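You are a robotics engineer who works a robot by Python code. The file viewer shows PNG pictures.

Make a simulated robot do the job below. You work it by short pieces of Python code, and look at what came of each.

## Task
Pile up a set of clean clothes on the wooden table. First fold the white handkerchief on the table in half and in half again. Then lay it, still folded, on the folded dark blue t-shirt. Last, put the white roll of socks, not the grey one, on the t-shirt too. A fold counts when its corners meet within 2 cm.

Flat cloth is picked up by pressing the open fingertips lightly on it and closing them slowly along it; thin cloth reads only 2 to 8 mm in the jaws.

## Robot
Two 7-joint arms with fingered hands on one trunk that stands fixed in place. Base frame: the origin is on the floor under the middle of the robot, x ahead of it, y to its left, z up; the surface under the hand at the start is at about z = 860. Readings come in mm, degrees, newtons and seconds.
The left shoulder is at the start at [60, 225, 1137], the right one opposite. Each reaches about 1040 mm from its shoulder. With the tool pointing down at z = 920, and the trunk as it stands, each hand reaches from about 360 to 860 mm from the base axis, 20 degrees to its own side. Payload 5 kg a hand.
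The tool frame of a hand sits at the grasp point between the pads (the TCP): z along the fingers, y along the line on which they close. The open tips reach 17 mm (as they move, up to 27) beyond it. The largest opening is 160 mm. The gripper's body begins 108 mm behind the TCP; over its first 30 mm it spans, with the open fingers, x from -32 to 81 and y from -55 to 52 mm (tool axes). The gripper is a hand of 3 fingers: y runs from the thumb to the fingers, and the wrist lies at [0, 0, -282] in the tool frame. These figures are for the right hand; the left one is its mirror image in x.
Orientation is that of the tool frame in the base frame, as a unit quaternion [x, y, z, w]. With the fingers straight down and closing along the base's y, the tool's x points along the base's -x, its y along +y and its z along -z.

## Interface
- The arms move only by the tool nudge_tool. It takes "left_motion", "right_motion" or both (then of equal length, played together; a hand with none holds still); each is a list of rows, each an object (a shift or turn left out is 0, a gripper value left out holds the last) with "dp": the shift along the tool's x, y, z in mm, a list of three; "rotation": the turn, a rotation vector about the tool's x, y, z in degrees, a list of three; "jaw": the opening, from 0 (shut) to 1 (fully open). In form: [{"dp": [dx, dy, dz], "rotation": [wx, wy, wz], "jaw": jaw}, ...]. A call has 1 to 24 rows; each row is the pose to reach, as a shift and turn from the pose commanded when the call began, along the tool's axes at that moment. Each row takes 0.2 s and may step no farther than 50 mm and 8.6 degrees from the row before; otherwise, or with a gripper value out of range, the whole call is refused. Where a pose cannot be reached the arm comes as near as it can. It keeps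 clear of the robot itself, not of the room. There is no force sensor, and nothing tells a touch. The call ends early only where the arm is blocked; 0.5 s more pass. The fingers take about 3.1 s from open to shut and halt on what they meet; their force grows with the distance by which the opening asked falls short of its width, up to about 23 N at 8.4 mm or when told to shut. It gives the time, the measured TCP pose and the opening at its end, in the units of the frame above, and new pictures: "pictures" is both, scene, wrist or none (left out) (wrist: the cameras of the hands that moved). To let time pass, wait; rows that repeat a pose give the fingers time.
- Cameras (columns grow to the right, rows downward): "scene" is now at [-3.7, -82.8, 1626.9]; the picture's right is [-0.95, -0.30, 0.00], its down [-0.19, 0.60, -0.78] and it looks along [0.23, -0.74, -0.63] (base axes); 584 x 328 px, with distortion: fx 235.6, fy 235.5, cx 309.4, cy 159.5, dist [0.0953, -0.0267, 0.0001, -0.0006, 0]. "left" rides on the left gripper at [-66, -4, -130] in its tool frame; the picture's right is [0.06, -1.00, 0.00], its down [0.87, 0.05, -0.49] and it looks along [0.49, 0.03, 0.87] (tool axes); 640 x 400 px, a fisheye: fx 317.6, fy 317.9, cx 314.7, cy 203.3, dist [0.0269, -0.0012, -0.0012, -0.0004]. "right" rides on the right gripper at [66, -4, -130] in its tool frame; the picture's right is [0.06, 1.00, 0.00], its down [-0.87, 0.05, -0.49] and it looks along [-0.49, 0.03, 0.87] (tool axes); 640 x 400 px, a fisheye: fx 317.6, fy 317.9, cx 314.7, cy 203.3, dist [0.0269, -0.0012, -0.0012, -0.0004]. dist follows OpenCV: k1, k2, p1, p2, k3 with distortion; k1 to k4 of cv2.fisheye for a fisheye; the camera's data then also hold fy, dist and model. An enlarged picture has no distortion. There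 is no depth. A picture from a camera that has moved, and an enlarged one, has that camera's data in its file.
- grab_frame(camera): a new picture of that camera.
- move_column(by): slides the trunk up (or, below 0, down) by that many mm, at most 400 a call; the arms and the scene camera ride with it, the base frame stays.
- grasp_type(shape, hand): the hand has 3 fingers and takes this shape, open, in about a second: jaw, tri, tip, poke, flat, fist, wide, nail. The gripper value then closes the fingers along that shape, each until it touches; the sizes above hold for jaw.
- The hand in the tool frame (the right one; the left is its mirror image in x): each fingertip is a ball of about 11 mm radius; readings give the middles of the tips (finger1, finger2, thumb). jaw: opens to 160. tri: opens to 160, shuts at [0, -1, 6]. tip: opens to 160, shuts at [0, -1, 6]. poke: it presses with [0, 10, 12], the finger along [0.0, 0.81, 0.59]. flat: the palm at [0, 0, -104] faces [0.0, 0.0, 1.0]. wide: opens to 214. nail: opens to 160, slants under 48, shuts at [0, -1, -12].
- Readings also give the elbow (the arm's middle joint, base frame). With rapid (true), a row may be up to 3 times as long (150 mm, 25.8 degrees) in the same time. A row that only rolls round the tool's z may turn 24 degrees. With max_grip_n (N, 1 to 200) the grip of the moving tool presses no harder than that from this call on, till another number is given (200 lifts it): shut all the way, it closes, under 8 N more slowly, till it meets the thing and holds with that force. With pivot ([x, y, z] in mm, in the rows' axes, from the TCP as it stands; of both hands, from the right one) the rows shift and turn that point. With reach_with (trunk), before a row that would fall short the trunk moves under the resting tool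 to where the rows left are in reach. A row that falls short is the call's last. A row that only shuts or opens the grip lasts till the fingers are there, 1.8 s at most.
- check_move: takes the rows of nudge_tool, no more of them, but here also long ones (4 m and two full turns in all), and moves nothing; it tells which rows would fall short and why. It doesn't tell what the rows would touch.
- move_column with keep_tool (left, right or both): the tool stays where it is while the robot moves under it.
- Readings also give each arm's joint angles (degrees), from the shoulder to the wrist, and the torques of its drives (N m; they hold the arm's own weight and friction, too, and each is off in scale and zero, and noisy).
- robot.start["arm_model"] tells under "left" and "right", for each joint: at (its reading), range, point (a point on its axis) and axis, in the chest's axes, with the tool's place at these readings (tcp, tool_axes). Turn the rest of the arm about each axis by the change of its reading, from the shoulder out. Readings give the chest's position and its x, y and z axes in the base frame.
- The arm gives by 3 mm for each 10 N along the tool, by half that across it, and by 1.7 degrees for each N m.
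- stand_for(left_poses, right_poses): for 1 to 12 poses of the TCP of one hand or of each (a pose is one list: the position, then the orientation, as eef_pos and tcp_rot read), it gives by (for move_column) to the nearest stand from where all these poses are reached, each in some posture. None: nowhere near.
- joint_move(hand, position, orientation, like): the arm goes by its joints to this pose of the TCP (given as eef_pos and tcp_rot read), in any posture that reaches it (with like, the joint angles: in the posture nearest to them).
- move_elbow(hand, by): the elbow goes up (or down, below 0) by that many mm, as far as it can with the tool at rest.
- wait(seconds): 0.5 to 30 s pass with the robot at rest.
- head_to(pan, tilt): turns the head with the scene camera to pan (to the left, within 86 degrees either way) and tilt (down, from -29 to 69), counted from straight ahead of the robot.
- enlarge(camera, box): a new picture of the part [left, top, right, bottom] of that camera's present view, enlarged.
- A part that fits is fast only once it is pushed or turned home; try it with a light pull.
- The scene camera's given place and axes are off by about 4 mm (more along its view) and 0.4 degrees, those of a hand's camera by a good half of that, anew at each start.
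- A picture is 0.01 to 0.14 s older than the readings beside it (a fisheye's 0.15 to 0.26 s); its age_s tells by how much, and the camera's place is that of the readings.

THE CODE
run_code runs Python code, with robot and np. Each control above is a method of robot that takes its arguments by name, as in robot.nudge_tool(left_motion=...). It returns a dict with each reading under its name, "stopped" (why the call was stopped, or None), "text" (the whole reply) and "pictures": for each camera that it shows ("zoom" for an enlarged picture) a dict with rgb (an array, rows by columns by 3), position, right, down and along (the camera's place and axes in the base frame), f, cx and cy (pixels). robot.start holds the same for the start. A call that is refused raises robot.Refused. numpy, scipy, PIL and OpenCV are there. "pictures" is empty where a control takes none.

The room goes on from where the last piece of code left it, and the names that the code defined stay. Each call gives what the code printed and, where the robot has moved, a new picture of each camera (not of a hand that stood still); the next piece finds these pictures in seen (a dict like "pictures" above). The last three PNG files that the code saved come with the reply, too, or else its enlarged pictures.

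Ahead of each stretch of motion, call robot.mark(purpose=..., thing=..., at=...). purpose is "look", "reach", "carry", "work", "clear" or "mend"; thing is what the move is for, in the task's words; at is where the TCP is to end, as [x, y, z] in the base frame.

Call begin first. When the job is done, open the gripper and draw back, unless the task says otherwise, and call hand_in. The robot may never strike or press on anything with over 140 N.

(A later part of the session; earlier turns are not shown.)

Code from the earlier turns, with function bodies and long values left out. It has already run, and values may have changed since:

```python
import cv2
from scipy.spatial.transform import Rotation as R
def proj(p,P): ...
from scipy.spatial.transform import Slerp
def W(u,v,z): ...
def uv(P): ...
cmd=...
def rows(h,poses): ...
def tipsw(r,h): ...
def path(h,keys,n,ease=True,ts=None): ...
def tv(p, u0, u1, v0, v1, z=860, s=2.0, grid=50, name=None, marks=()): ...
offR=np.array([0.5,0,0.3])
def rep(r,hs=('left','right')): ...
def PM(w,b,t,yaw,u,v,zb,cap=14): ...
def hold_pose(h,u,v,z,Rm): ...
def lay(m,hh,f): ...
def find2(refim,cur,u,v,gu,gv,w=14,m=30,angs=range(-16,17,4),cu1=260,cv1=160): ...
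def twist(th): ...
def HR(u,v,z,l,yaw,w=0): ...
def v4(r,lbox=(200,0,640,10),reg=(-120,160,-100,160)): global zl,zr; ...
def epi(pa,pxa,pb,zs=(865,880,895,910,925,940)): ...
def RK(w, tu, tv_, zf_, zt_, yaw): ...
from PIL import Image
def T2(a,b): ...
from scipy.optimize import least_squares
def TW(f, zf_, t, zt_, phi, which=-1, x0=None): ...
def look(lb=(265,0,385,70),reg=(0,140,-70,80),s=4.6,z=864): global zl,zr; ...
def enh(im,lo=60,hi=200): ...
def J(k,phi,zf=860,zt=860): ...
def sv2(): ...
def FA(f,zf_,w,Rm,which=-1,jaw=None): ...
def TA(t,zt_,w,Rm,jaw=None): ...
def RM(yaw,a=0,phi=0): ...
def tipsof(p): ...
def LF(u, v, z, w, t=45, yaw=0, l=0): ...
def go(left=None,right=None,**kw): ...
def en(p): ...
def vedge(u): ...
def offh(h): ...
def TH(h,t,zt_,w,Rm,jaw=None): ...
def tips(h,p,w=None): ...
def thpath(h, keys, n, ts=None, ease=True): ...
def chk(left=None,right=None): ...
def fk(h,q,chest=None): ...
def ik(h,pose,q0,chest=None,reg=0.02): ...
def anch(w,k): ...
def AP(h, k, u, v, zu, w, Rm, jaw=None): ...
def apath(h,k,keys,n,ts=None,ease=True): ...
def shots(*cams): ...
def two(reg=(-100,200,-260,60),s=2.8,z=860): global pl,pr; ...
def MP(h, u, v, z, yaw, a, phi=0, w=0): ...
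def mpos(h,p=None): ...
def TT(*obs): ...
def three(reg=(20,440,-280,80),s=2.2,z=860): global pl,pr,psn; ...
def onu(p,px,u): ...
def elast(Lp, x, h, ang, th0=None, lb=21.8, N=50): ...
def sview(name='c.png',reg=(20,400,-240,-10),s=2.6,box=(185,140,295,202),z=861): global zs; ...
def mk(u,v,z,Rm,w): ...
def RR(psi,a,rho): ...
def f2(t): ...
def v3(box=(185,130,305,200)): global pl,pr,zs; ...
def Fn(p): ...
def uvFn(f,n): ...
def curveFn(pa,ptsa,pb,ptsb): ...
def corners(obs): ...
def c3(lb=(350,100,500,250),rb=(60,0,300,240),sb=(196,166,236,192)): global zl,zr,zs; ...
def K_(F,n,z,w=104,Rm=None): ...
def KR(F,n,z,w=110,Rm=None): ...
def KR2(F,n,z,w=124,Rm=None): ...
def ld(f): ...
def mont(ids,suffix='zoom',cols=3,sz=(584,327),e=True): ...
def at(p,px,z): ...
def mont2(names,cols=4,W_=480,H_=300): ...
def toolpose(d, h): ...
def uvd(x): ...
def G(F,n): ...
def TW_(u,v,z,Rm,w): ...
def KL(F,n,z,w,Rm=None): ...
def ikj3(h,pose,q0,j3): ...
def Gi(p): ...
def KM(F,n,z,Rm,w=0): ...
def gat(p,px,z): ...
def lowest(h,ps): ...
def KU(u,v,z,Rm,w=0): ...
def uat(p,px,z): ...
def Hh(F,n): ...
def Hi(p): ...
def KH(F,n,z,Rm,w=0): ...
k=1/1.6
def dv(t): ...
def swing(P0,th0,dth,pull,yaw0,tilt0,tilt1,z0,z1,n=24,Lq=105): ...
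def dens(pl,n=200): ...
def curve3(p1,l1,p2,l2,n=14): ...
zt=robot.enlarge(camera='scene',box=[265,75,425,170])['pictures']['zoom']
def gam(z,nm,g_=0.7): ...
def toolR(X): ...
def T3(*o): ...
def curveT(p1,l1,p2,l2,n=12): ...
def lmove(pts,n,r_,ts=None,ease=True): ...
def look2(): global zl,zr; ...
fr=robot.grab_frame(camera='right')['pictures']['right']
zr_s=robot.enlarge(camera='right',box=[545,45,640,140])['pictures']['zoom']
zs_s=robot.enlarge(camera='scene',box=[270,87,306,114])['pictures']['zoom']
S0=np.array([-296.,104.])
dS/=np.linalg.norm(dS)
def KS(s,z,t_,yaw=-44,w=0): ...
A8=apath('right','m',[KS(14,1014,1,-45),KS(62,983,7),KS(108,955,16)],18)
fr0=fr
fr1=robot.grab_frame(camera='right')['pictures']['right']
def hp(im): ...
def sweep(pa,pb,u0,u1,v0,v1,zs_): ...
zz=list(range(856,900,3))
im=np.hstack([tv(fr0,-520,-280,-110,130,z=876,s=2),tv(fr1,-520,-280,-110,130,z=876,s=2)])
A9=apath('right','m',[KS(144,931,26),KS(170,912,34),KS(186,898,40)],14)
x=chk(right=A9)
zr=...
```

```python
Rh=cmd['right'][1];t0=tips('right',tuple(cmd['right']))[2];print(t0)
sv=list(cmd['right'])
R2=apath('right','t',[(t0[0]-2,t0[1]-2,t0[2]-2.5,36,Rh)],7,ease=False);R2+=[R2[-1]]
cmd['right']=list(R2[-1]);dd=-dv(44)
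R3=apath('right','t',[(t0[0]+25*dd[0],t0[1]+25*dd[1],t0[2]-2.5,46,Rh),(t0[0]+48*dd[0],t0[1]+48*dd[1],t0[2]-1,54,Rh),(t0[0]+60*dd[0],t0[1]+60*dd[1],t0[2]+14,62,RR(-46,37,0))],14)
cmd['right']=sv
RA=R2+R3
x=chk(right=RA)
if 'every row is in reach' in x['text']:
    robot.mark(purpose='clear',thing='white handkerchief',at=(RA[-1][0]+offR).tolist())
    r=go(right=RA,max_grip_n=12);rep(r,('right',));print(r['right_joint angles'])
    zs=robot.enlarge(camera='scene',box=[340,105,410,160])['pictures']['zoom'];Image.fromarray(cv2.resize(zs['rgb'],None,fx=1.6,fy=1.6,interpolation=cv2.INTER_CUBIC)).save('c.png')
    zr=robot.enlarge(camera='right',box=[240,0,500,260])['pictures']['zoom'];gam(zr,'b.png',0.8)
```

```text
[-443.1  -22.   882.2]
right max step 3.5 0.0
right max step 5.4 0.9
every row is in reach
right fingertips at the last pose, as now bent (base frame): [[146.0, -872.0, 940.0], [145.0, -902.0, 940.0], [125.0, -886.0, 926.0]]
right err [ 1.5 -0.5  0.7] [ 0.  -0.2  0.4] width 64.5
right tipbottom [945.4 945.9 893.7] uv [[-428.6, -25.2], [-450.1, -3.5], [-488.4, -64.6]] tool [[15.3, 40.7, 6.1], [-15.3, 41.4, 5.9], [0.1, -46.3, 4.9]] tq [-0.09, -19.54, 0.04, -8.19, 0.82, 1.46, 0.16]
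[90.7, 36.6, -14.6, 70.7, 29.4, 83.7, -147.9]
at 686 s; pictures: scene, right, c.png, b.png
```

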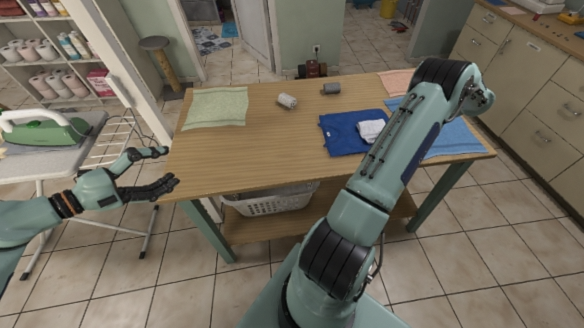

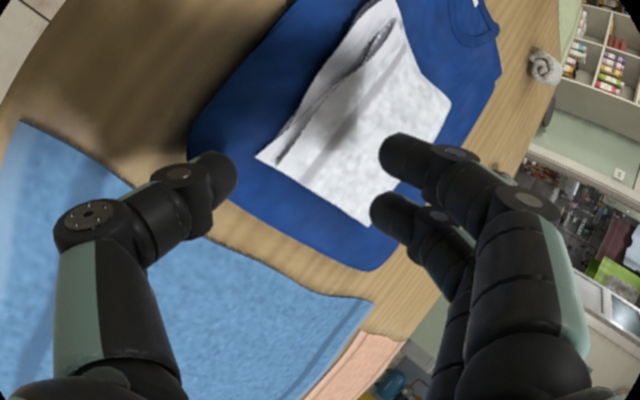

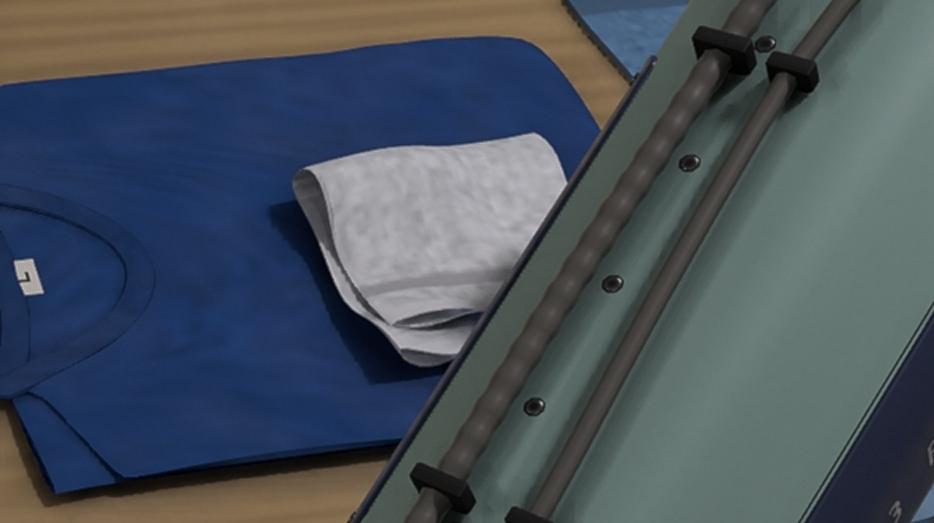

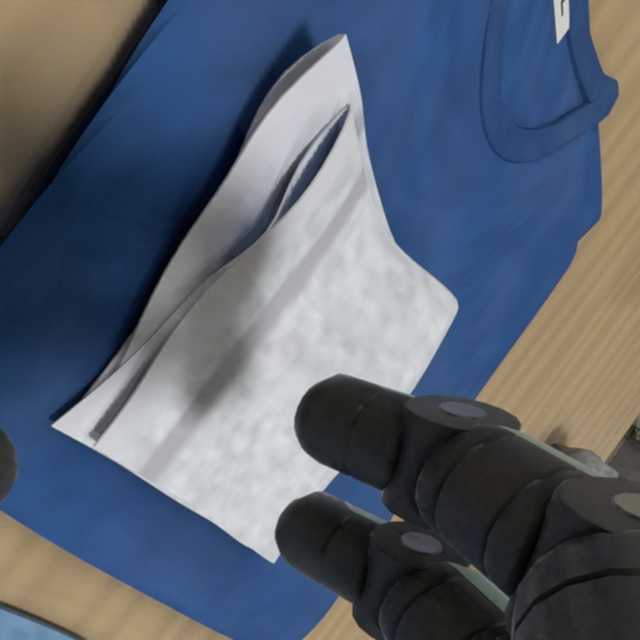

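```python
zrA=zr
zr=robot.enlarge(camera='right',box=[245,110,315,180])['pictures']['zoom'];gam(zr,'a.png',0.8)
Image.fromarray(enh(zr['rgb'])).save('b.png')
for nm,px in {'A':(51,426),'D':(94,448),'Eb':(344,35),'Et':(349,106),'K':(458,305),'M':(275,562)}.items(): print(nm,[uat(zrA,px,z) for z in (876,880,890)])
P=corners({'Et':[(zrA,(349,106)),(zs,(391*k,325*k))],'Eb':[(zrA,(344,35)),(zs,(398*k,349*k))],'K':[(zrA,(458,305)),(zs,(303*k,168*k))],'M':[(zrA,(275,562)),(zs,(537*k,133*k))]})
```

```text
A [array([-467.9,  -35.5]), array([-468.1,  -38.2]), array([-468.5,  -44.9])]
D [array([-464.7,  -17.1]), array([-465. ,  -20.2]), array([-465.6,  -28.1])]
Eb [array([-313.6,  -37.2]), array([-317.6,  -39.9]), array([-327.5,  -46.5])]
Et [array([-320.6,  -18.7]), array([-324.4,  -21.8]), array([-333.9,  -29.6])]
K [array([-296.4,  108.2]), array([-300.8,  102. ]), array([-311.8,   86.4])]
M [array([-451.4,  113.8]), array([-452. ,  107.4]), array([-453.4,   91.5])]
Traceback (most recent call last):
  File "code377", line 6, in <module>
    P=corners({'Et':[(zrA,(349,106)),(zs,(391*k,325*k))],'Eb':[(zrA,(344,35)),(zs,(398*k,349*k))],'K':[(zrA,(458,305)),(zs,(303*k,168*k))],'M':[(zrA,(275,562)),(zs,(537*k,133*k))]})
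  File "code213", line 5, in corners
    t=TT(*o);P[nm]=np.r_[t[0],t[1]];print(nm,t,Fn(t[0]))
                                               ~~^^^^^^
  File "code206", line 3, in Fn
    def Fn(p): d=np.array(p[:2],float)-Eb;return [round(float(d@Fd),1),round(float(d@nd),1)]
                 ~~~~~~~~~~~~~~~~~~~~~^~~
ValueError: setting an array element with a sequence. The requested array has an inhomogeneous shape after 1 dimensions. The detected shape was (2,) + inhomogeneous part.
at 686 s; pictures: a.png, b.png
```

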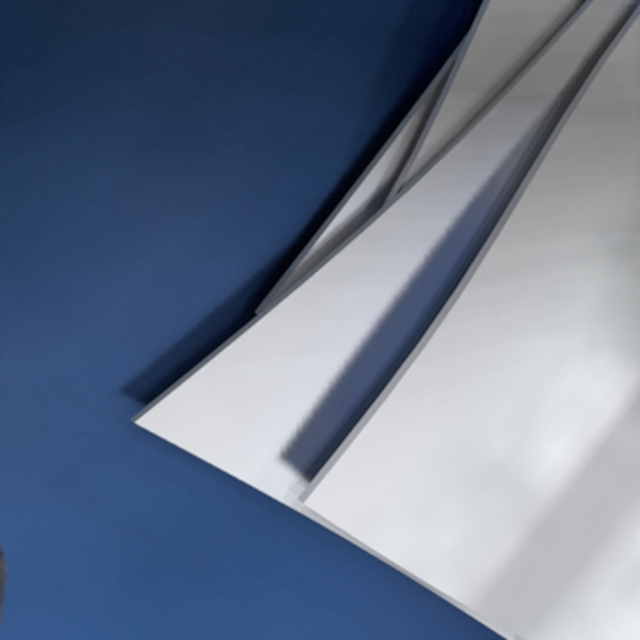

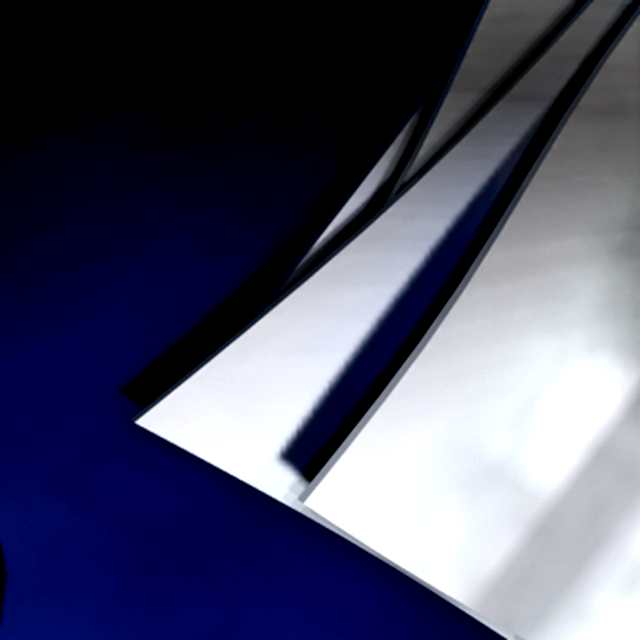

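```python
Fn=lambda p:''
P=corners({'Et':[(zrA,(349,106)),(zs,(391*k,325*k))],'Eb':[(zrA,(344,35)),(zs,(398*k,349*k))],'K':[(zrA,(458,305)),(zs,(303*k,168*k))],'M':[(zrA,(275,562)),(zs,(537*k,133*k))]})
for nm,px in {'A':(135,422),'D':(302,502),'C':(256,315),'Ash':(122,391),'Dsh':(281,457)}.items(): print(nm,[uat(zr,px,z) for z in (874,877,880,884,888)])
print(np.ravel(uv(np.array(zr['position']))),zr['position'][2])
```

```text
Et ([-336.8, -33.2], 891.7, [1.8, 1.8]) 
Eb ([-333.7, -51.7], 895.0, [1.6, 1.6]) 
K ([-323.4, 68.4], 899.4, [1.9, 1.9]) 
M ([-452.3, 91.8], 886.8, [2.7, 2.7]) 
{'EtEb': (18.8, 19.0), 'EtK': (102.5, 102.8), 'EtM': (170.2, 170.3), 'EbK': (120.5, 120.6), 'EbM': (186.2, 186.3), 'KM': (131.0, 131.6)}
A [array([-467.8,  -34.1]), array([-467.9,  -36.1]), array([-468. ,  -38.1]), array([-468.2,  -40.8]), array([-468.3,  -43.5])]
D [array([-464.1,  -15.8]), array([-464.3,  -18.1]), array([-464.5,  -20.5]), array([-464.8,  -23.6]), array([-465. ,  -26.7])]
C [array([-454.7,  -31.1]), array([-455.1,  -33.2]), array([-455.5,  -35.2]), array([-456.,  -38.]), array([-456.4,  -40.8])]
Ash [array([-466.5,  -36.8]), array([-466.6,  -38.8]), array([-466.8,  -40.7]), array([-467. ,  -43.4]), array([-467.2,  -46. ])]
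Dsh [array([-462.3,  -20.4]), array([-462.5,  -22.7]), array([-462.8,  -25. ]), array([-463.1,  -28. ]), array([-463.4,  -31. ])]
[-474.7 -144.3] 1038.1
at 686 s; pictures: none, as the robot has not moved
```

```python
from scipy.spatial import ConvexHull
zrC=zr
sil_s=np.array([(375,107),(300,147),(283,195),(264,256),(272,280),(400,357),(525,422),(556,430),(600,355),(636,310),(628,240),(600,212),(490,157)])*k
sil_r=np.array([(91,342),(165,292),(195,287),(300,295),(385,305),(437,342),(441,362),(400,415),(362,450),(320,459),(200,452),(100,443),(81,420),(90,380)])
def cyl(p):
    c=np.array([p[0],p[1]]);a=dv(p[2]);n_=np.array([-a[1],a[0]]);t=np.linspace(0,2*np.pi,48,endpoint=False);pts=[]
    for s_ in (-1,1):
        for tt in t:
            q=c+s_*p[3]/2*a+p[4]*np.cos(tt)*n_;pts.append(W(q[0],q[1],p[6]+p[5]*np.sin(tt)))
    return np.array(pts)
def sd(pic,pts,sil):
    q=proj(pic,pts).astype(np.float32);h=cv2.convexHull(q);sc=np.linalg.norm(pts.mean(0)-np.array(pic['position']))/pic['f']
    return np.array([cv2.pointPolygonTest(h,(float(x),float(y)),True) for x,y in sil])*sc
def res(p): X=cyl(p);return np.r_[sd(zs_s,X,sil_s),sd(zr_s,X,sil_r),0.3*(p[6]-p[5]-860)]
s=least_squares(res,[-15,305,50,85,26,25,885],diff_step=1e-3,x_scale=[1,1,1,1,1,1,1]);print(s.x.round(1),np.abs(s.fun).max().round(1))
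print('tail',TT((zs_s,(556*k,430*k)),(zr_s,(91,342))),'hole',TT((zs_s,(575*k,326*k)),(zr_s,(132,382))))
SK=s.x
```

```text
[-17.4 296.1  47.6  75.   27.6  28.9 890.8] 9.7
tail ([-40.0, 260.1], 860.9, [3.6, 3.6]) hole ([-47.6, 270.9], 885.1, [3.4, 3.4])
at 686 s; pictures: none, as the robot has not moved
```

```python
RS=RM(-138,0,40)
def TR(u,v,z,Rm,w): return (W(u,v,z)-offR,Rm,w/160)
c=cmd['right'];print(uv(c[0]),c[0][2])
sl=Slerp([0,1],R.concatenate([c[1],RS]))
B1=path('right',[TR(-455,-45,975,sl([0.15])[0],75),TR(-392,-5,1010,sl([0.45])[0],90)],10)
x=chk(right=B1)
q=np.array(r['right_joint angles'])
for p in B1[::3]+[TR(-230,120,1010,sl([0.8])[0],100),TR(-60,250,965,RS,105),TR(-17,296,892,RS,105)]:
    q,e=ik('right',(p[0]+offR,p[1]),q);print(q.round(0),round(e,1),lowest('right',p)[1:])
if 'every row is in reach' in x['text']:
    robot.mark(purpose='reach',thing='white roll of socks',at=W(-17,296,892).tolist())
    r=go(right=B1,max_grip_n=12);rep(r,('right',))
    fr2=robot.grab_frame(camera='right')['pictures']['right']
    pc=proj(fr2,W(-462,-28,880)[None])[0];print(pc)
    zr=robot.enlarge(camera='right',box=[int(pc[0]-30),int(pc[1]-30),int(pc[0]+30),int(pc[1]+30)])['pictures']['zoom'];gam(zr,'a.png',0.8)
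    im=tv(fr2,-520,-220,-110,200,z=884,s=2.5,name='b.png')
```

```text
[-465.5  -41.7] 935.9298178696085
right max step 16.6 5.4
every row is in reach
right fingertips at the last pose, as now bent (base frame): [[245.0, -879.0, 1032.0], [229.0, -901.0, 1019.0], [188.0, -831.0, 985.0]]
[  90.   36.  -15.   72.   29.   84. -146.] 0.0 (array([-499.,  -63.]), np.float64(903.7))
[  88.   32.  -18.   74.   29.   87. -133.] 0.0 (array([-482.,  -79.]), np.float64(933.4))
[  82.   29.  -22.   77.   30.   86. -115.] 0.0 (array([-437.,  -75.]), np.float64(957.7))
[  77.   27.  -23.   78.   32.   83. -102.] 0.0 (array([-396.,  -59.]), np.float64(966.5))
[ 53.  29. -30.  78.  41.  67. -51.] 0.0 (array([-196.,   60.]), np.float64(981.9))
[ 38.  47. -34.  58.  47.  59. -12.] 0.0 (array([-127.,  288.]), np.float64(940.9))
[ 41.  62. -35.  39.  47.  59.  -4.] 0.0 (array([-84., 334.]), np.float64(867.9))
right err [ 3.1 -1.3  0. ] [-0.2 -0.1  0.2] width 88.3
right tipbottom [1025.7 1014.   967.7] uv [[-378.3, 46.0], [-405.1, 51.3], [-384.9, -50.0]] tool [[14.8, 54.5, 6.2], [-14.9, 55.2, 6.0], [0.3, -56.9, 5.4]] tq [-1.26, -18.93, -0.18, -8.4, 1.17, 1.12, 0.12]
[209.40116641 274.3093249 ]
at 688 s; pictures: scene, right, a.png, b.png
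```

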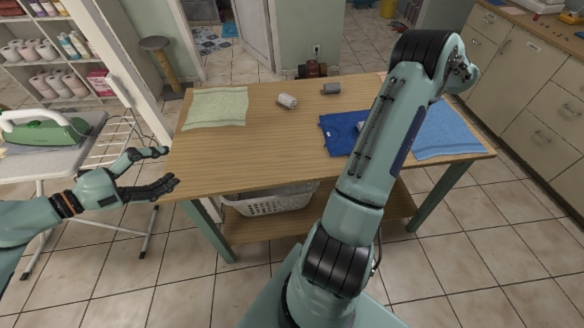

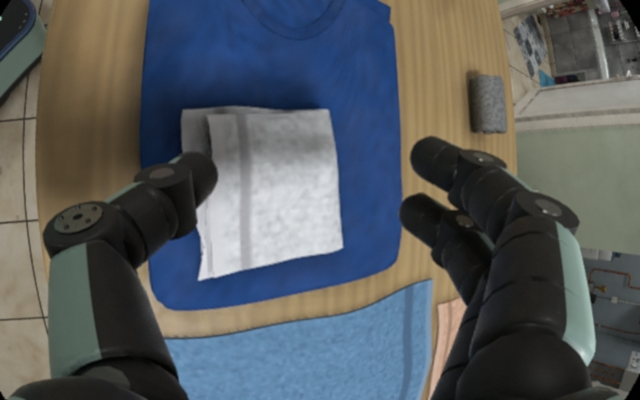

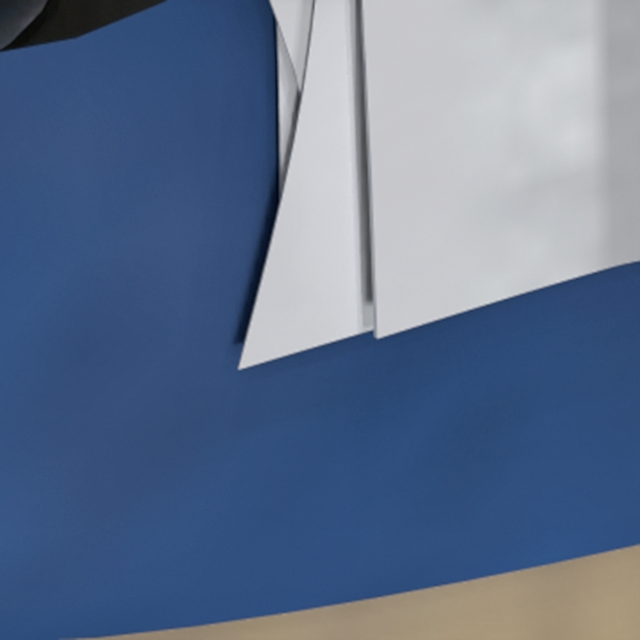

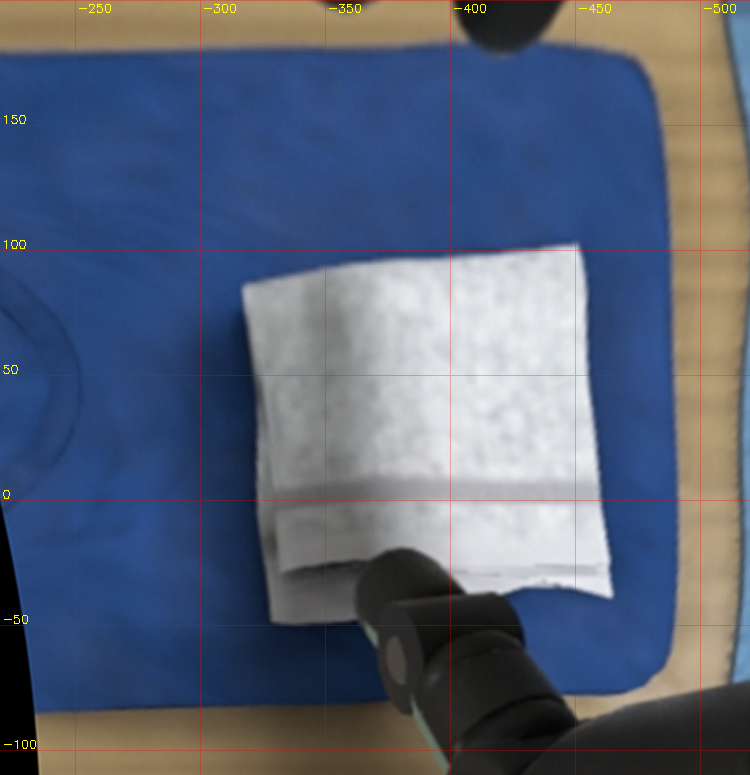

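```python
P=corners({'A':[(zrC,(135,422)),(zr,(239,369))],'D':[(zrC,(302,502)),(zr,(376,338))]})
for pc_ in [(279,205),(280,230),(281,260),(282,290)]: print(pc_,TT((zrC,(256,315)),(zr,pc_)))
print('cross A/B',TT((zrC,(392,200)),(zr,(300,95))))
P2=corners({'Et':[(zrA,(349,106)),(fr2,(208,115))],'Eb':[(zrA,(344,35)),(fr2,(181,110))],'K':[(zrA,(458,305)),(fr2,(329,110))],'M':[(zrA,(275,562)),(fr2,(343,249))]})
ze=robot.enlarge(camera='right',box=[170,90,250,170])['pictures']['zoom'];gam(ze,'a.png',0.8)
```

```text
A ([-467.6, -37.3], 878.4, [0.5, 0.5]) 
D ([-464.4, -24.9], 885.2, [0.5, 0.5]) 
{'AD': (12.8, 14.5)}
(279, 205) ([-453.3, -31.4], 872.6, [1.7, 1.7])
(280, 230) ([-454.4, -32.4], 875.2, [0.6, 0.6])
(281, 260) ([-455.7, -33.6], 878.4, [0.6, 0.6])
(282, 290) ([-457.0, -34.8], 881.6, [1.9, 1.9])
cross A/B ([-440.1, -30.2], 877.1, [0.8, 0.8])
Et ([-333.2, -28.5], 889.0, [0.3, 0.3]) 
Eb ([-332.1, -50.2], 894.9, [0.5, 0.5]) 
K ([-320.3, 77.2], 896.9, [1.6, 1.6]) 
M ([-452.6, 103.3], 882.8, [0.3, 0.3]) 
{'EtEb': (21.7, 22.5), 'EtK': (106.5, 106.8), 'EtM': (177.8, 177.9), 'EbK': (127.9, 128.0), 'EbM': (195.1, 195.5), 'KM': (134.8, 135.6)}
at 688 s; pictures: a.png
```

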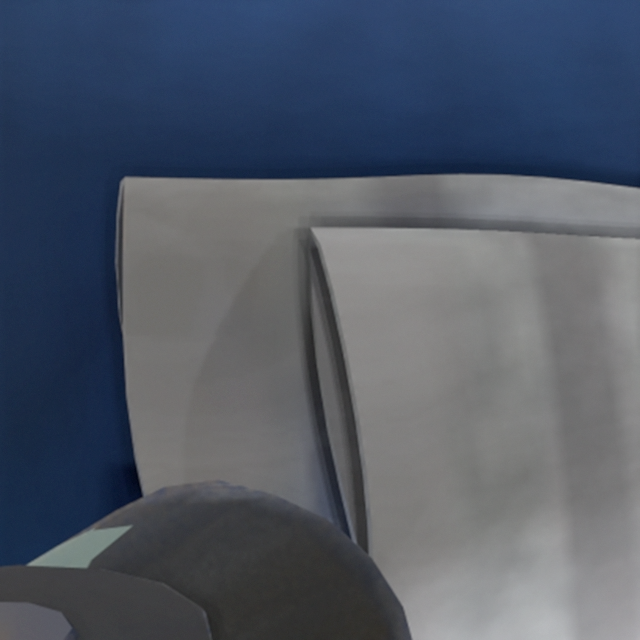

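```python
B2=path('right',[TR(-235,115,1015,sl([0.8])[0],100),TR(-100,215,992,RS,105),TR(-60,248,968,RS,105)],18)
x=chk(right=B2)
if 'every row is in reach' in x['text']:
    robot.mark(purpose='reach',thing='white roll of socks',at=W(-17,296,892).tolist())
    r=go(right=B2,max_grip_n=12);rep(r,('right',));print(r['right_joint angles'])
    fr3=robot.grab_frame(camera='right')['pictures']['right']
    pc=proj(fr3,W(-17,296,888)[None])[0];print(pc)
    zr=robot.enlarge(camera='right',box=[int(pc[0]-90),int(pc[1]-90),int(pc[0]+90),int(pc[1]+90)])['pictures']['zoom']
    im=zr['rgb'].copy()
    for p in proj(zr,cyl(SK)): cv2.circle(im,(int(p[0]),int(p[1])),2,(255,0,0),-1)
    Image.fromarray(im).save('a.png')
```

```text
right max step 31.4 5.0
every row is in reach
right fingertips at the last pose, as now bent (base frame): [[637.0, -874.0, 975.0], [614.0, -872.0, 956.0], [633.0, -761.0, 966.0]]
right err [3.1 1.  1.4] [-0.2  0.1  0.4] width 102.6
right tipbottom [964.1 944.1 954.4] uv [[-92.8, 302.2], [-108.6, 286.0], [-8.6, 208.1]] tool [[15.5, 62.0, 5.5], [-14.7, 62.7, 6.3], [-0.1, -63.7, 4.4]] tq [-8.73, -20.85, 1.09, -9.44, 1.07, 0.31, 0.18]
[38.7, 45.9, -32.4, 59.0, 44.9, 58.0, -11.8]
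[316.3821266 134.4509051]
at 692 s; pictures: scene, right, a.png
```

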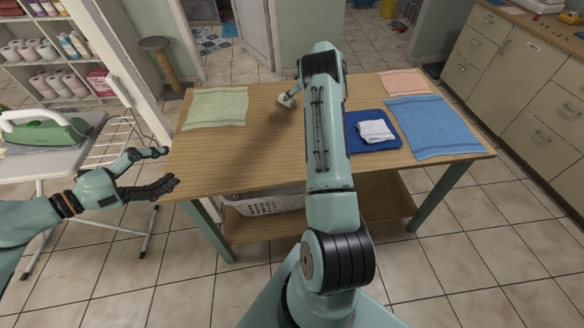

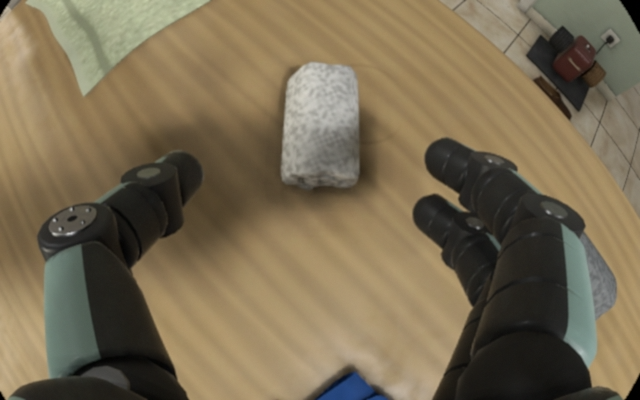

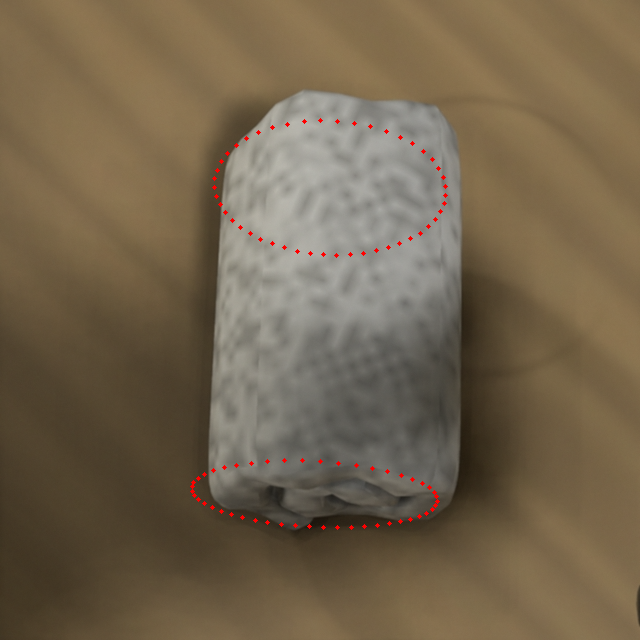

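```python
sil3=np.array([(303,90),(436,104),(460,150),(462,300),(458,490),(440,512),(300,528),(212,497),(210,420),(218,250),(228,155)])
def res(p): X=cyl(p);return np.r_[sd(zr,X,sil3),0.6*sd(zr_s,X,sil_r),0.5*(p[6]-p[5]-860)]
s=least_squares(res,SK,diff_step=1e-3);print(s.x.round(1),np.abs(s.fun).max().round(1));SK2=s.x
RS2=RM(-(SK2[2]+90),0,40)
gp=np.array([SK2[0],SK2[1]])-4*dv(SK2[2])
B3=path('right',[TR(gp[0]-20*dv(48)[0],gp[1]-20*dv(48)[1],920,RS2,98),TR(gp[0]-1,gp[1]-1,892,RS2,86)],10)
x=chk(right=B3);print(tips('right',B3[-1]),lowest('right',B3[-1]))
```

```text
[-12.8 303.5  47.4  89.5  28.6  21.8 886.6] 4.3
right max step 13.4 0.1
every row is in reach
right fingertips at the last pose, as now bent (base frame): [[704.0, -888.0, 900.0], [681.0, -888.0, 880.0], [701.0, -762.0, 890.0]]
[[-45.9 347.3 886.1]
 [-61.5 330.4 866.8]
 [ 25.5 265.4 877.6]] ([-28, np.float64(66.0), 8], array([-76., 332.]), np.float64(867.9))
at 692 s; pictures: scene
```

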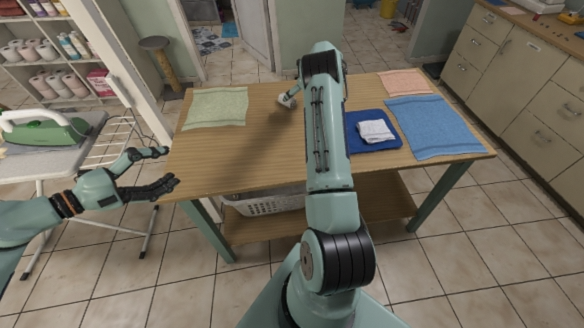

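```python
B3=path('right',[TR(gp[0]-20*dv(48)[0],gp[1]-20*dv(48)[1],919,RS2,98),TR(gp[0]-1,gp[1]-1,890,RS2,84)],9)
Bc=[(B3[-1][0],B3[-1][1],j) for j in (0.42,0.3,0.0,0.0)]
x=chk(right=B3+Bc)
if 'every row is in reach' in x['text']:
    robot.mark(purpose='reach',thing='white roll of socks',at=(B3[-1][0]+offR).tolist())
    r=go(right=B3+Bc,max_grip_n=12);rep(r,('right',));print(r['right_joint angles'])
    zr=robot.enlarge(camera='right',box=[190,50,450,310])['pictures']['zoom'];gam(zr,'a.png',0.9)
```

```text
right max step 15.1 0.1
every row is in reach
right fingertips at the last pose, as now bent (base frame): [[704.0, -888.0, 897.0], [681.0, -888.0, 878.0], [701.0, -762.0, 888.0]]
right err [2.6 1.1 0.8] [-0.4 -0.   0.4] width 0.1
right tipbottom [885.3 866.1 877.2] uv [[-9.5, 315.3], [-24.9, 299.3], [-8.2, 297.5]] tool [[14.6, 6.9, 4.8], [-14.7, 7.1, 5.2], [0.2, -6.2, 3.1]] tq [-9.94, -22.58, 0.57, -9.95, 0.99, 0.4, 0.11]
[42.0, 62.4, -32.2, 36.8, 44.5, 59.0, -3.1]
at 700 s; pictures: scene, right, a.png
```

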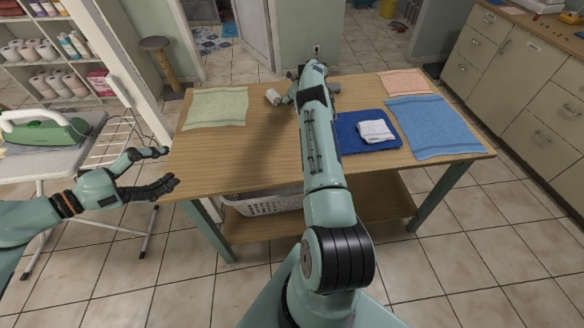

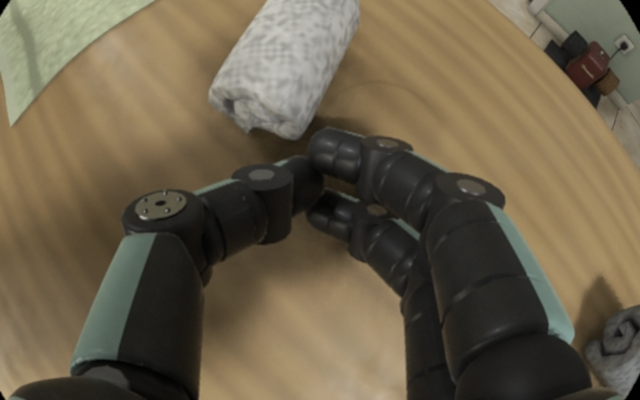

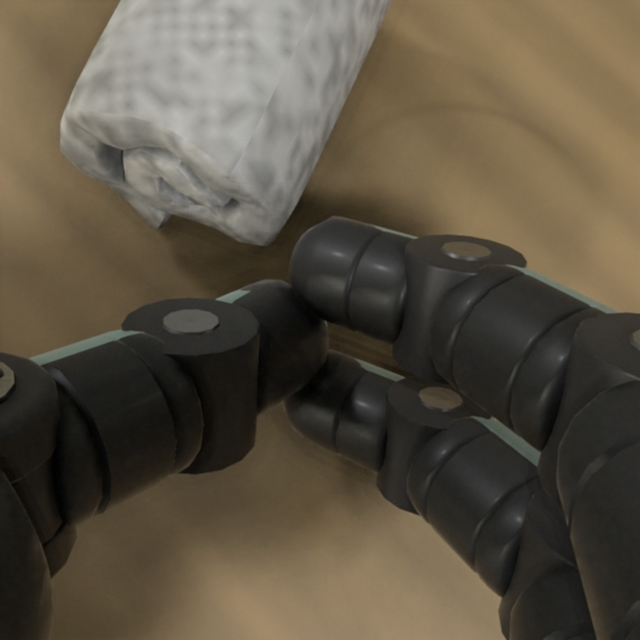

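```python
zr=robot.enlarge(camera='right',box=[180,0,380,200])['pictures']['zoom'];gam(zr,'a.png',0.9)
zs=robot.enlarge(camera='scene',box=[255,82,295,112])['pictures']['zoom'];Image.fromarray(cv2.resize(zs['rgb'],None,fx=1.6,fy=1.6,interpolation=cv2.INTER_CUBIC)).save('b.png')
print(r['text'][:1500])
```

```text
clock: 700.3
left_eef_pos: [576.5, -179.6, 1093.5]
left_tcp_rot: [0.046, 0.786, -0.616, -0.034]
left_grip_width: 81.4
left_shape: jaw
left_fingertips: [[-15.2, 51.3, 5.9], [15.2, 50.5, 6.2], [0.4, -53.2, 4.1]]
left_joint angles: [31.1, 96.3, 92.0, 96.0, -73.4, 55.9, 120.5]
left_joint torques: [-7.19, -20.18, 10.57, -1.08, 0.64, -0.95, -0.19]
left_elbow: [421.7, 374.7, 1046.4]
right_eef_pos: [693.6, -825.3, 890.5]
right_tcp_rot: [0.939, -0.03, 0.342, 0.015]
right_grip_width: 0.1
right_shape: jaw
right_fingertips: [[14.6, 6.9, 4.8], [-14.7, 7.1, 5.2], [0.2, -6.2, 3.1]]
right_joint angles: [42.0, 62.4, -32.2, 36.8, 44.5, 59.0, -3.1]
right_joint torques: [-9.94, -22.58, 0.57, -9.95, 0.99, 0.4, 0.11]
right_elbow: [322.4, -526.6, 1203.0]
right joints allow a turn about the tool's z of: [180.0, -180.0]
trunk travel left (down, up): [-535.0, 55.0]
chest position: [0.2, 0.4, 1146.4]
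chest axes: [[1.0, 0.0, -0.0001], [0.0, 1.0, 0.0002], [0.0001, -0.0002, 1.0]]
head pan, tilt: [-55.0, 50.0]
at 700 s; pictures: a.png, b.png
```

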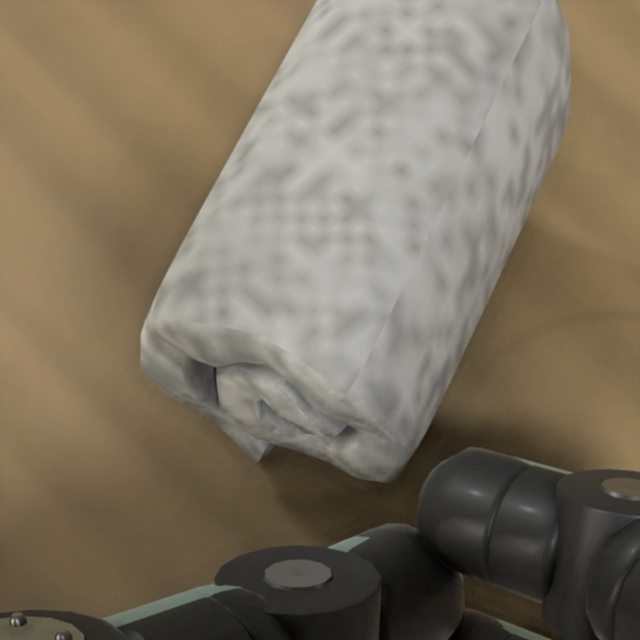

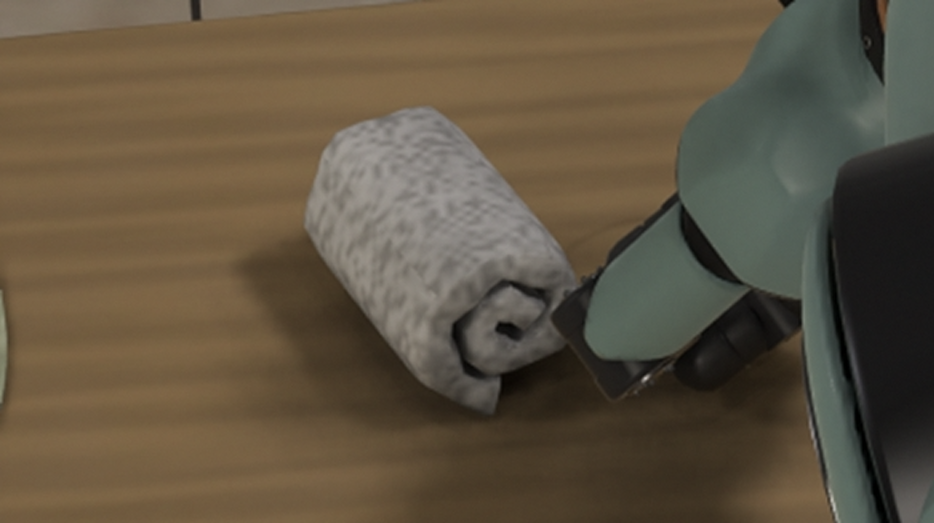

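```python
sil_r2=np.array([(318,0),(230,150),(148,315),(141,362),(165,392),(262,460),(385,482),(405,468),(480,315),(545,180),(570,100),(568,30)])
sil_s2=np.array([(408,107),(435,108),(500,180),(572,268),(494,413),(425,382),(365,310),(305,222),(322,152),(338,130)])*k
def res(p):
    q=np.r_[p[:3],86,28.5,24,885];X=cyl(q);return np.r_[sd(zr,X,sil_r2),0.4*sd(zs,X,sil_s2)]
s=least_squares(res,[50,335,68],diff_step=1e-3);print(s.x.round(1),np.abs(s.fun).max().round(1));SK3=np.r_[s.x,86,28.5,24,885]
im=zr['rgb'].copy()
for p in proj(zr,cyl(SK3)): cv2.circle(im,(int(p[0]),int(p[1])),2,(255,0,0),-1)
Image.fromarray(im).save('a.png')
print('far edge',[uat(zs,(x_*k,y_*k),860) for x_,y_ in [(0,38),(400,3)]])
for ph in (32,35,38,41,44):
    Rm=RM(-(SK3[2]+90),0,ph);print(ph);x=robot.check_move(right_motion=rows('right',[TR(SK3[0],SK3[1],889,Rm,84)]));print(x['text'][:200])
```

```text
[ 52.1 345.7  67.9] 3.2
far edge [array([185.6, 515.1]), array([ 55.8, 517.1])]
32
right hand would fall short: row 1 (row 1: the arm is stretched; short by 31.0 mm and 8.0 degrees; no clear posture reaches the last pose from here; it does with the tool turned by [-12.0, -27.0, 0.0]
35
right hand would fall short: row 1 (row 1: the arm is stretched; short by 17.0 mm and 4.0 degrees; no clear posture reaches the last pose from here; it does with the tool turned by [-12.0, -27.0, 0.0]
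38
every row is in reach
right fingertips at the last pose, as now bent (base frame): [[785.0, -824.0, 897.0], [764.0, -815.0, 878.0], [779.0, -807.0, 889.0]]
41
every row is in reach
right fingertips at the last pose, as now bent (base frame): [[785.0, -824.0, 897.0], [764.0, -815.0, 878.0], [779.0, -807.0, 889.0]]
44
every row is in reach
right fingertips at the last pose, as now bent (base frame): [[785.0, -824.0, 898.0], [765.0, -815.0, 877.0], [779.0, -807.0, 889.0]]
at 700 s; pictures: scene, a.png
```

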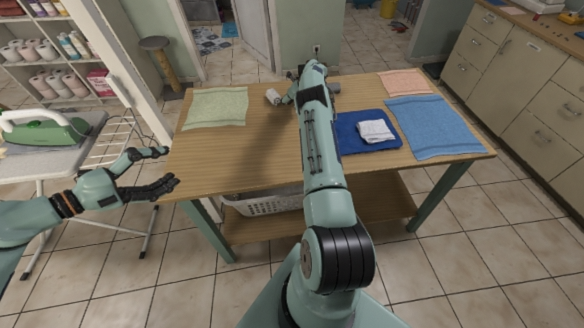

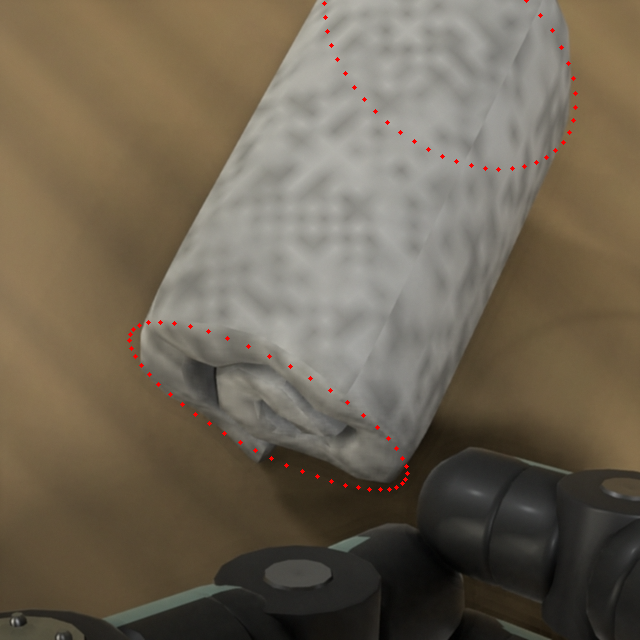

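```python
RS3=RM(-(SK3[2]+90),0,40);ax=dv(SK3[2]);cc=SK3[:2]-np.array([2.5,0.5])
c=cmd['right'];u0,v0=np.ravel(uv(c[0]+offR))
p1=cc-66*ax;p2=cc-2*ax
B4=path('right',[TR(u0+2,v0-8,896,c[1],50),TR(p1[0],p1[1],900,RS3,90),TR(*(cc-30*ax),896,RS3,90),TR(p2[0],p2[1],889,RS3,84)],21,ts=[0,0.27,0.58,0.8,1],ease=False)
x=chk(right=B4)
for p in B4[::2]:
    T_=tips('right',p);d=T_[:,:2]-SK3[:2];print(np.c_[d@ax,d@np.array([-ax[1],ax[0]]),T_[:,2]].round().tolist())
if 'every row is in reach' in x['text']:
    robot.mark(purpose='mend',thing='white roll of socks',at=(B4[-1][0]+offR).tolist())
    r=go(right=B4,max_grip_n=12);rep(r,('right',));print(r['right_joint angles'])
    zr=robot.enlarge(camera='right',box=[190,50,450,310])['pictures']['zoom'];gam(zr,'a.png',0.9)
```

```text
right max step 8.9 3.1
every row is in reach
right fingertips at the last pose, as now bent (base frame): [[781.0, -825.0, 897.0], [760.0, -815.0, 878.0], [775.0, -808.0, 889.0]]
[[-53.0, 52.0, 886.0], [-75.0, 60.0, 867.0], [-73.0, 36.0, 879.0]]
[[-52.0, 60.0, 888.0], [-73.0, 68.0, 869.0], [-78.0, 25.0, 880.0]]
[[-49.0, 68.0, 890.0], [-71.0, 76.0, 870.0], [-83.0, 11.0, 881.0]]
[[-50.0, 70.0, 891.0], [-72.0, 77.0, 872.0], [-84.0, -3.0, 883.0]]
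[[-52.0, 64.0, 893.0], [-75.0, 68.0, 874.0], [-80.0, -25.0, 884.0]]
[[-53.0, 58.0, 894.0], [-76.0, 60.0, 875.0], [-72.0, -46.0, 885.0]]
[[-48.0, 57.0, 894.0], [-71.0, 57.0, 875.0], [-60.0, -55.0, 885.0]]
[[-31.0, 57.0, 892.0], [-54.0, 57.0, 873.0], [-43.0, -55.0, 884.0]]
[[-15.0, 58.0, 890.0], [-38.0, 58.0, 871.0], [-27.0, -54.0, 881.0]]
[[-1.0, 57.0, 887.0], [-24.0, 57.0, 868.0], [-13.0, -52.0, 878.0]]
[[12.0, 55.0, 883.0], [-11.0, 55.0, 864.0], [-0.0, -51.0, 875.0]]
right err [0.6 1.7 1.6] [-0.3 -0.3  0.3] width 84.0
right tipbottom [884.2 864.7 875.1] uv [[6.8, 377.2], [-0.7, 355.3], [101.0, 325.0]] tool [[15.2, 53.3, 6.7], [-15.0, 51.8, 6.5], [0.0, -53.7, 5.4]] tq [-10.65, -23.14, -1.21, -9.46, 0.52, -0.47, 0.07]
[31.5, 69.7, -47.8, 30.9, 48.3, 45.3, 33.9]
at 705 s; pictures: scene, right, a.png
```

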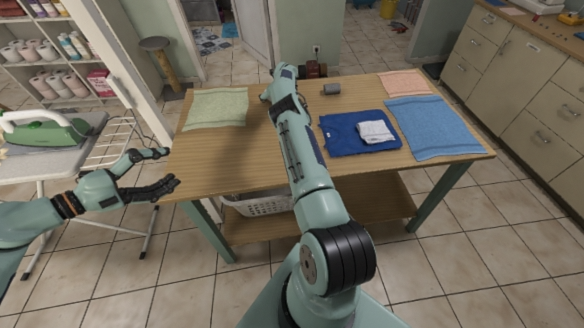

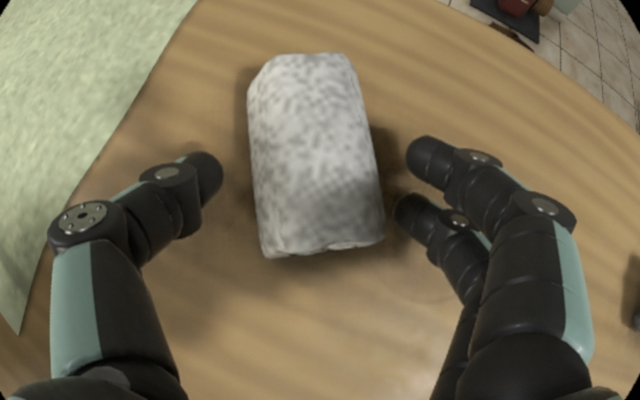

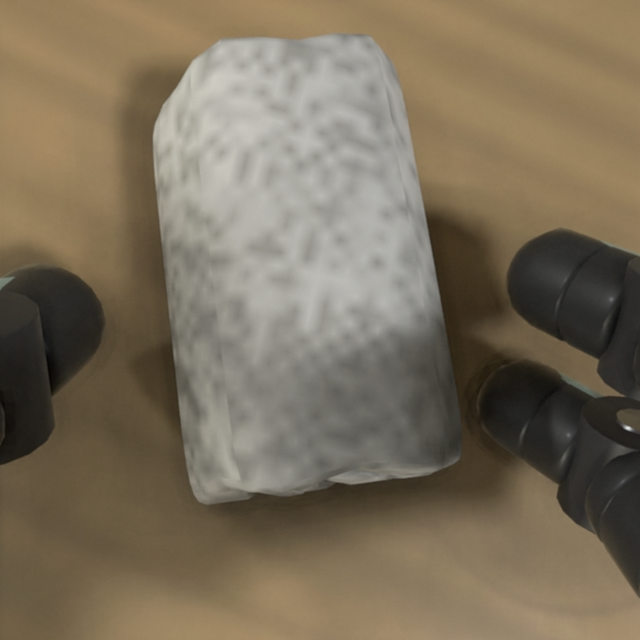

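```python
sil4=np.array([(220,40),(370,36),(398,78),(425,210),(460,440),(455,463),(205,504),(192,492),(170,310),(153,130)])
def res(p):
    q=np.r_[p[:4],p[4],24,885];X=cyl(q);return sd(zr,X,sil4)
s=least_squares(res,[52,346,64,86,28],diff_step=1e-3);print(s.x.round(1),np.abs(s.fun).max().round(1));SK4=np.r_[s.x,24,885]
im=zr['rgb'].copy()
for p in proj(zr,cyl(SK4)): cv2.circle(im,(int(p[0]),int(p[1])),2,(255,0,0),-1)
for p in proj(zr,np.array([W(SK4[0],SK4[1],885)])): cv2.circle(im,(int(p[0]),int(p[1])),5,(0,255,0),-1)
for p in proj(zr,tipsw(r,'right')): cv2.circle(im,(int(p[0]),int(p[1])),5,(0,255,255),-1)
Image.fromarray(im).save('a.png')
ax=dv(SK4[2]);T_=tipsw(r,'right');d=uv(T_)-SK4[:2];print(np.c_[d@ax,d@np.array([-ax[1],ax[0]]),T_[:,2]].round().tolist())
```

```text
[ 31.7 317.4  57.2 194.8  28.8] 2.1
[[37.0, 53.0, 895.0], [14.0, 48.0, 876.0], [44.0, -54.0, 886.0]]
at 705 s; pictures: a.png
```

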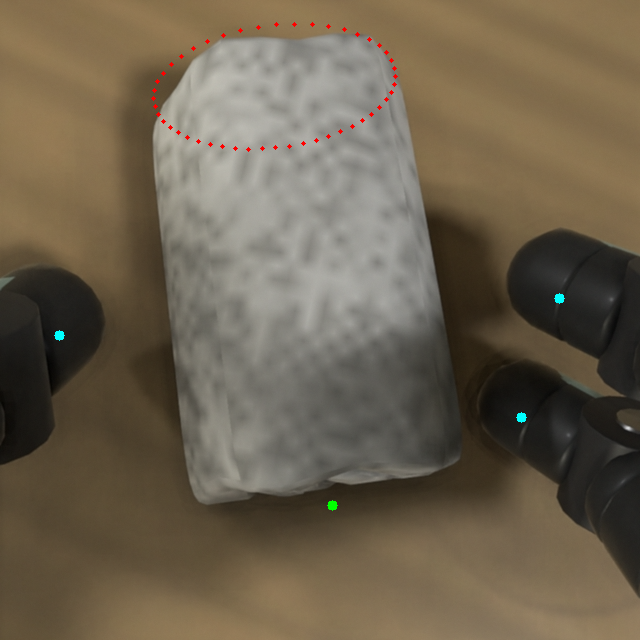

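```python
sil4=np.array([(220,40),(370,36),(398,78),(425,210),(460,440),(455,463),(400,476),(330,488),(270,496),(205,504),(192,492),(170,310),(153,130)])
def res(p):
    q=np.r_[p[:4],p[4],24,885];X=cyl(q);return np.r_[sd(zr,X,sil4),0.2*(p[3]-86)]
s=least_squares(res,[58,356,60,86,28],diff_step=1e-3);print(s.x.round(1),np.abs(s.fun).max().round(1));SK4=np.r_[s.x,24,885]
im=zr['rgb'].copy()
for p in proj(zr,cyl(SK4)): cv2.circle(im,(int(p[0]),int(p[1])),2,(255,0,0),-1)
for p in proj(zr,np.array([W(SK4[0],SK4[1],885)])): cv2.circle(im,(int(p[0]),int(p[1])),5,(0,255,0),-1)
Image.fromarray(im).save('a.png')
ax=dv(SK4[2]);T_=tipsw(r,'right');d=uv(T_)-SK4[:2];print(np.c_[d@ax,d@np.array([-ax[1],ax[0]]),T_[:,2]].round().tolist())
```

```text
[ 59.2 360.1  57.   92.3  29.5] 1.3
[[-14.0, 53.0, 895.0], [-37.0, 48.0, 876.0], [-7.0, -54.0, 886.0]]
at 705 s; pictures: a.png
```

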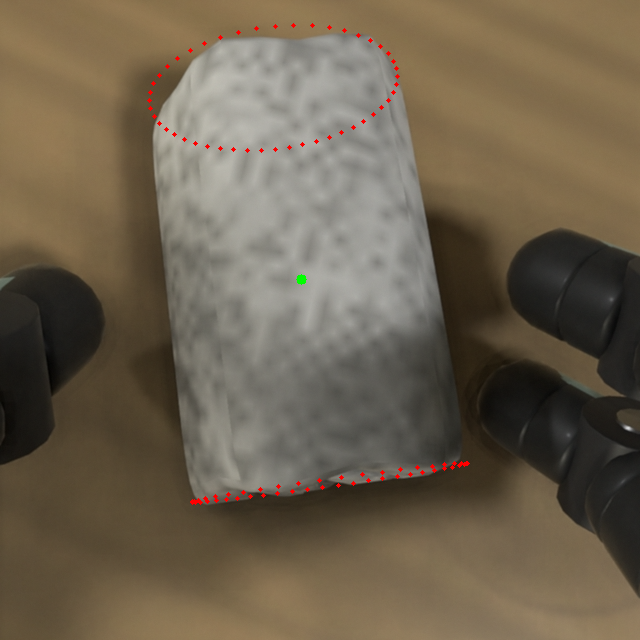

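```python
for hd in (58,62,66):
  for ph in (42,45,48):
    Rm=RM(-(hd+90),0,ph);x=robot.check_move(right_motion=rows('right',[TR(SK4[0],SK4[1],889,Rm,84)]));print(hd,ph,x['text'][:110].replace('\n',' '))
```

```text
58 42 right hand would fall short: row 1 (row 1: the arm is stretched; short by 11.0 mm and 5.0 degrees; no clear po
58 45 right hand would fall short: row 1 (row 1: the arm is stretched; short by 6.0 mm and 3.0 degrees; no clear pos
58 48 every row is in reach right fingertips at the last pose, as now bent (base frame): [[790.0, -872.0, 899.0], [7
62 42 right hand would fall short: row 1 (row 1: the arm is stretched; short by 9.0 mm and 3.0 degrees; no clear pos
62 45 every row is in reach right fingertips at the last pose, as now bent (base frame): [[787.0, -872.0, 898.0], [7
62 48 every row is in reach right fingertips at the last pose, as now bent (base frame): [[787.0, -872.0, 899.0], [7
66 42 right hand would fall short: row 1 (row 1: the arm is stretched; short by 4.0 mm and 1.0 degrees; the last pos
66 45 every row is in reach right fingertips at the last pose, as now bent (base frame): [[783.0, -872.0, 898.0], [7
66 48 every row is in reach right fingertips at the last pose, as now bent (base frame): [[783.0, -872.0, 899.0], [7
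at 705 s; pictures: scene
```

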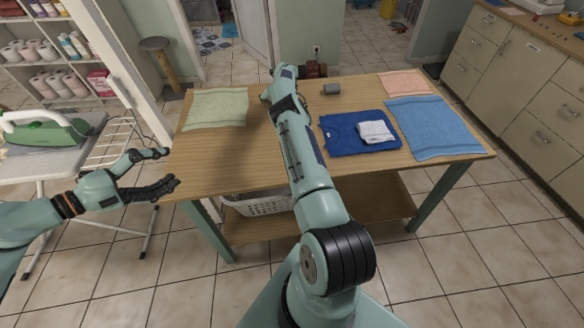

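```python
RS4=RM(-149,0,49);cc=SK4[:2]+np.array([-1.0,0.5])
B5=path('right',[TR(cc[0],cc[1],889.5,RS4,84)],6)
Bc=[(B5[-1][0],B5[-1][1],w/160) for w in (62,)]
x=chk(right=B5+Bc);print(tips('right',B5[-1]))
if 'every row is in reach' in x['text']:
    robot.mark(purpose='reach',thing='white roll of socks',at=(B5[-1][0]+offR).tolist())
    r=go(right=B5+Bc,max_grip_n=8);rep(r,('right',));print(r['right_joint angles'])
    zr=robot.enlarge(camera='right',box=[190,50,450,310])['pictures']['zoom'];gam(zr,'a.png',0.9)
```

```text
right max step 4.2 2.7
every row is in reach
right fingertips at the last pose, as now bent (base frame): [[789.0, -873.0, 899.0], [770.0, -867.0, 877.0], [807.0, -767.0, 888.0]]
[[ 20.2 400.2 885.9]
 [ 10.  383.3 863.3]
 [105.6 336.5 875.6]]
right err [1.6 1.8 2.3] [-0.1 -0.1  0.4] width 63.2
right tipbottom [888.3 865.6 877.8] uv [[32.5, 394.6], [21.1, 377.0], [98.8, 340.0]] tool [[15.7, 41.7, 6.3], [-15.1, 42.2, 5.3], [-0.1, -43.4, 4.0]] tq [-11.28, -22.62, 0.7, -10.09, 0.89, -0.18, 0.09]
[38.2, 71.4, -35.8, 25.8, 55.8, 43.4, 14.7]
at 708 s; pictures: scene, right, a.png
```

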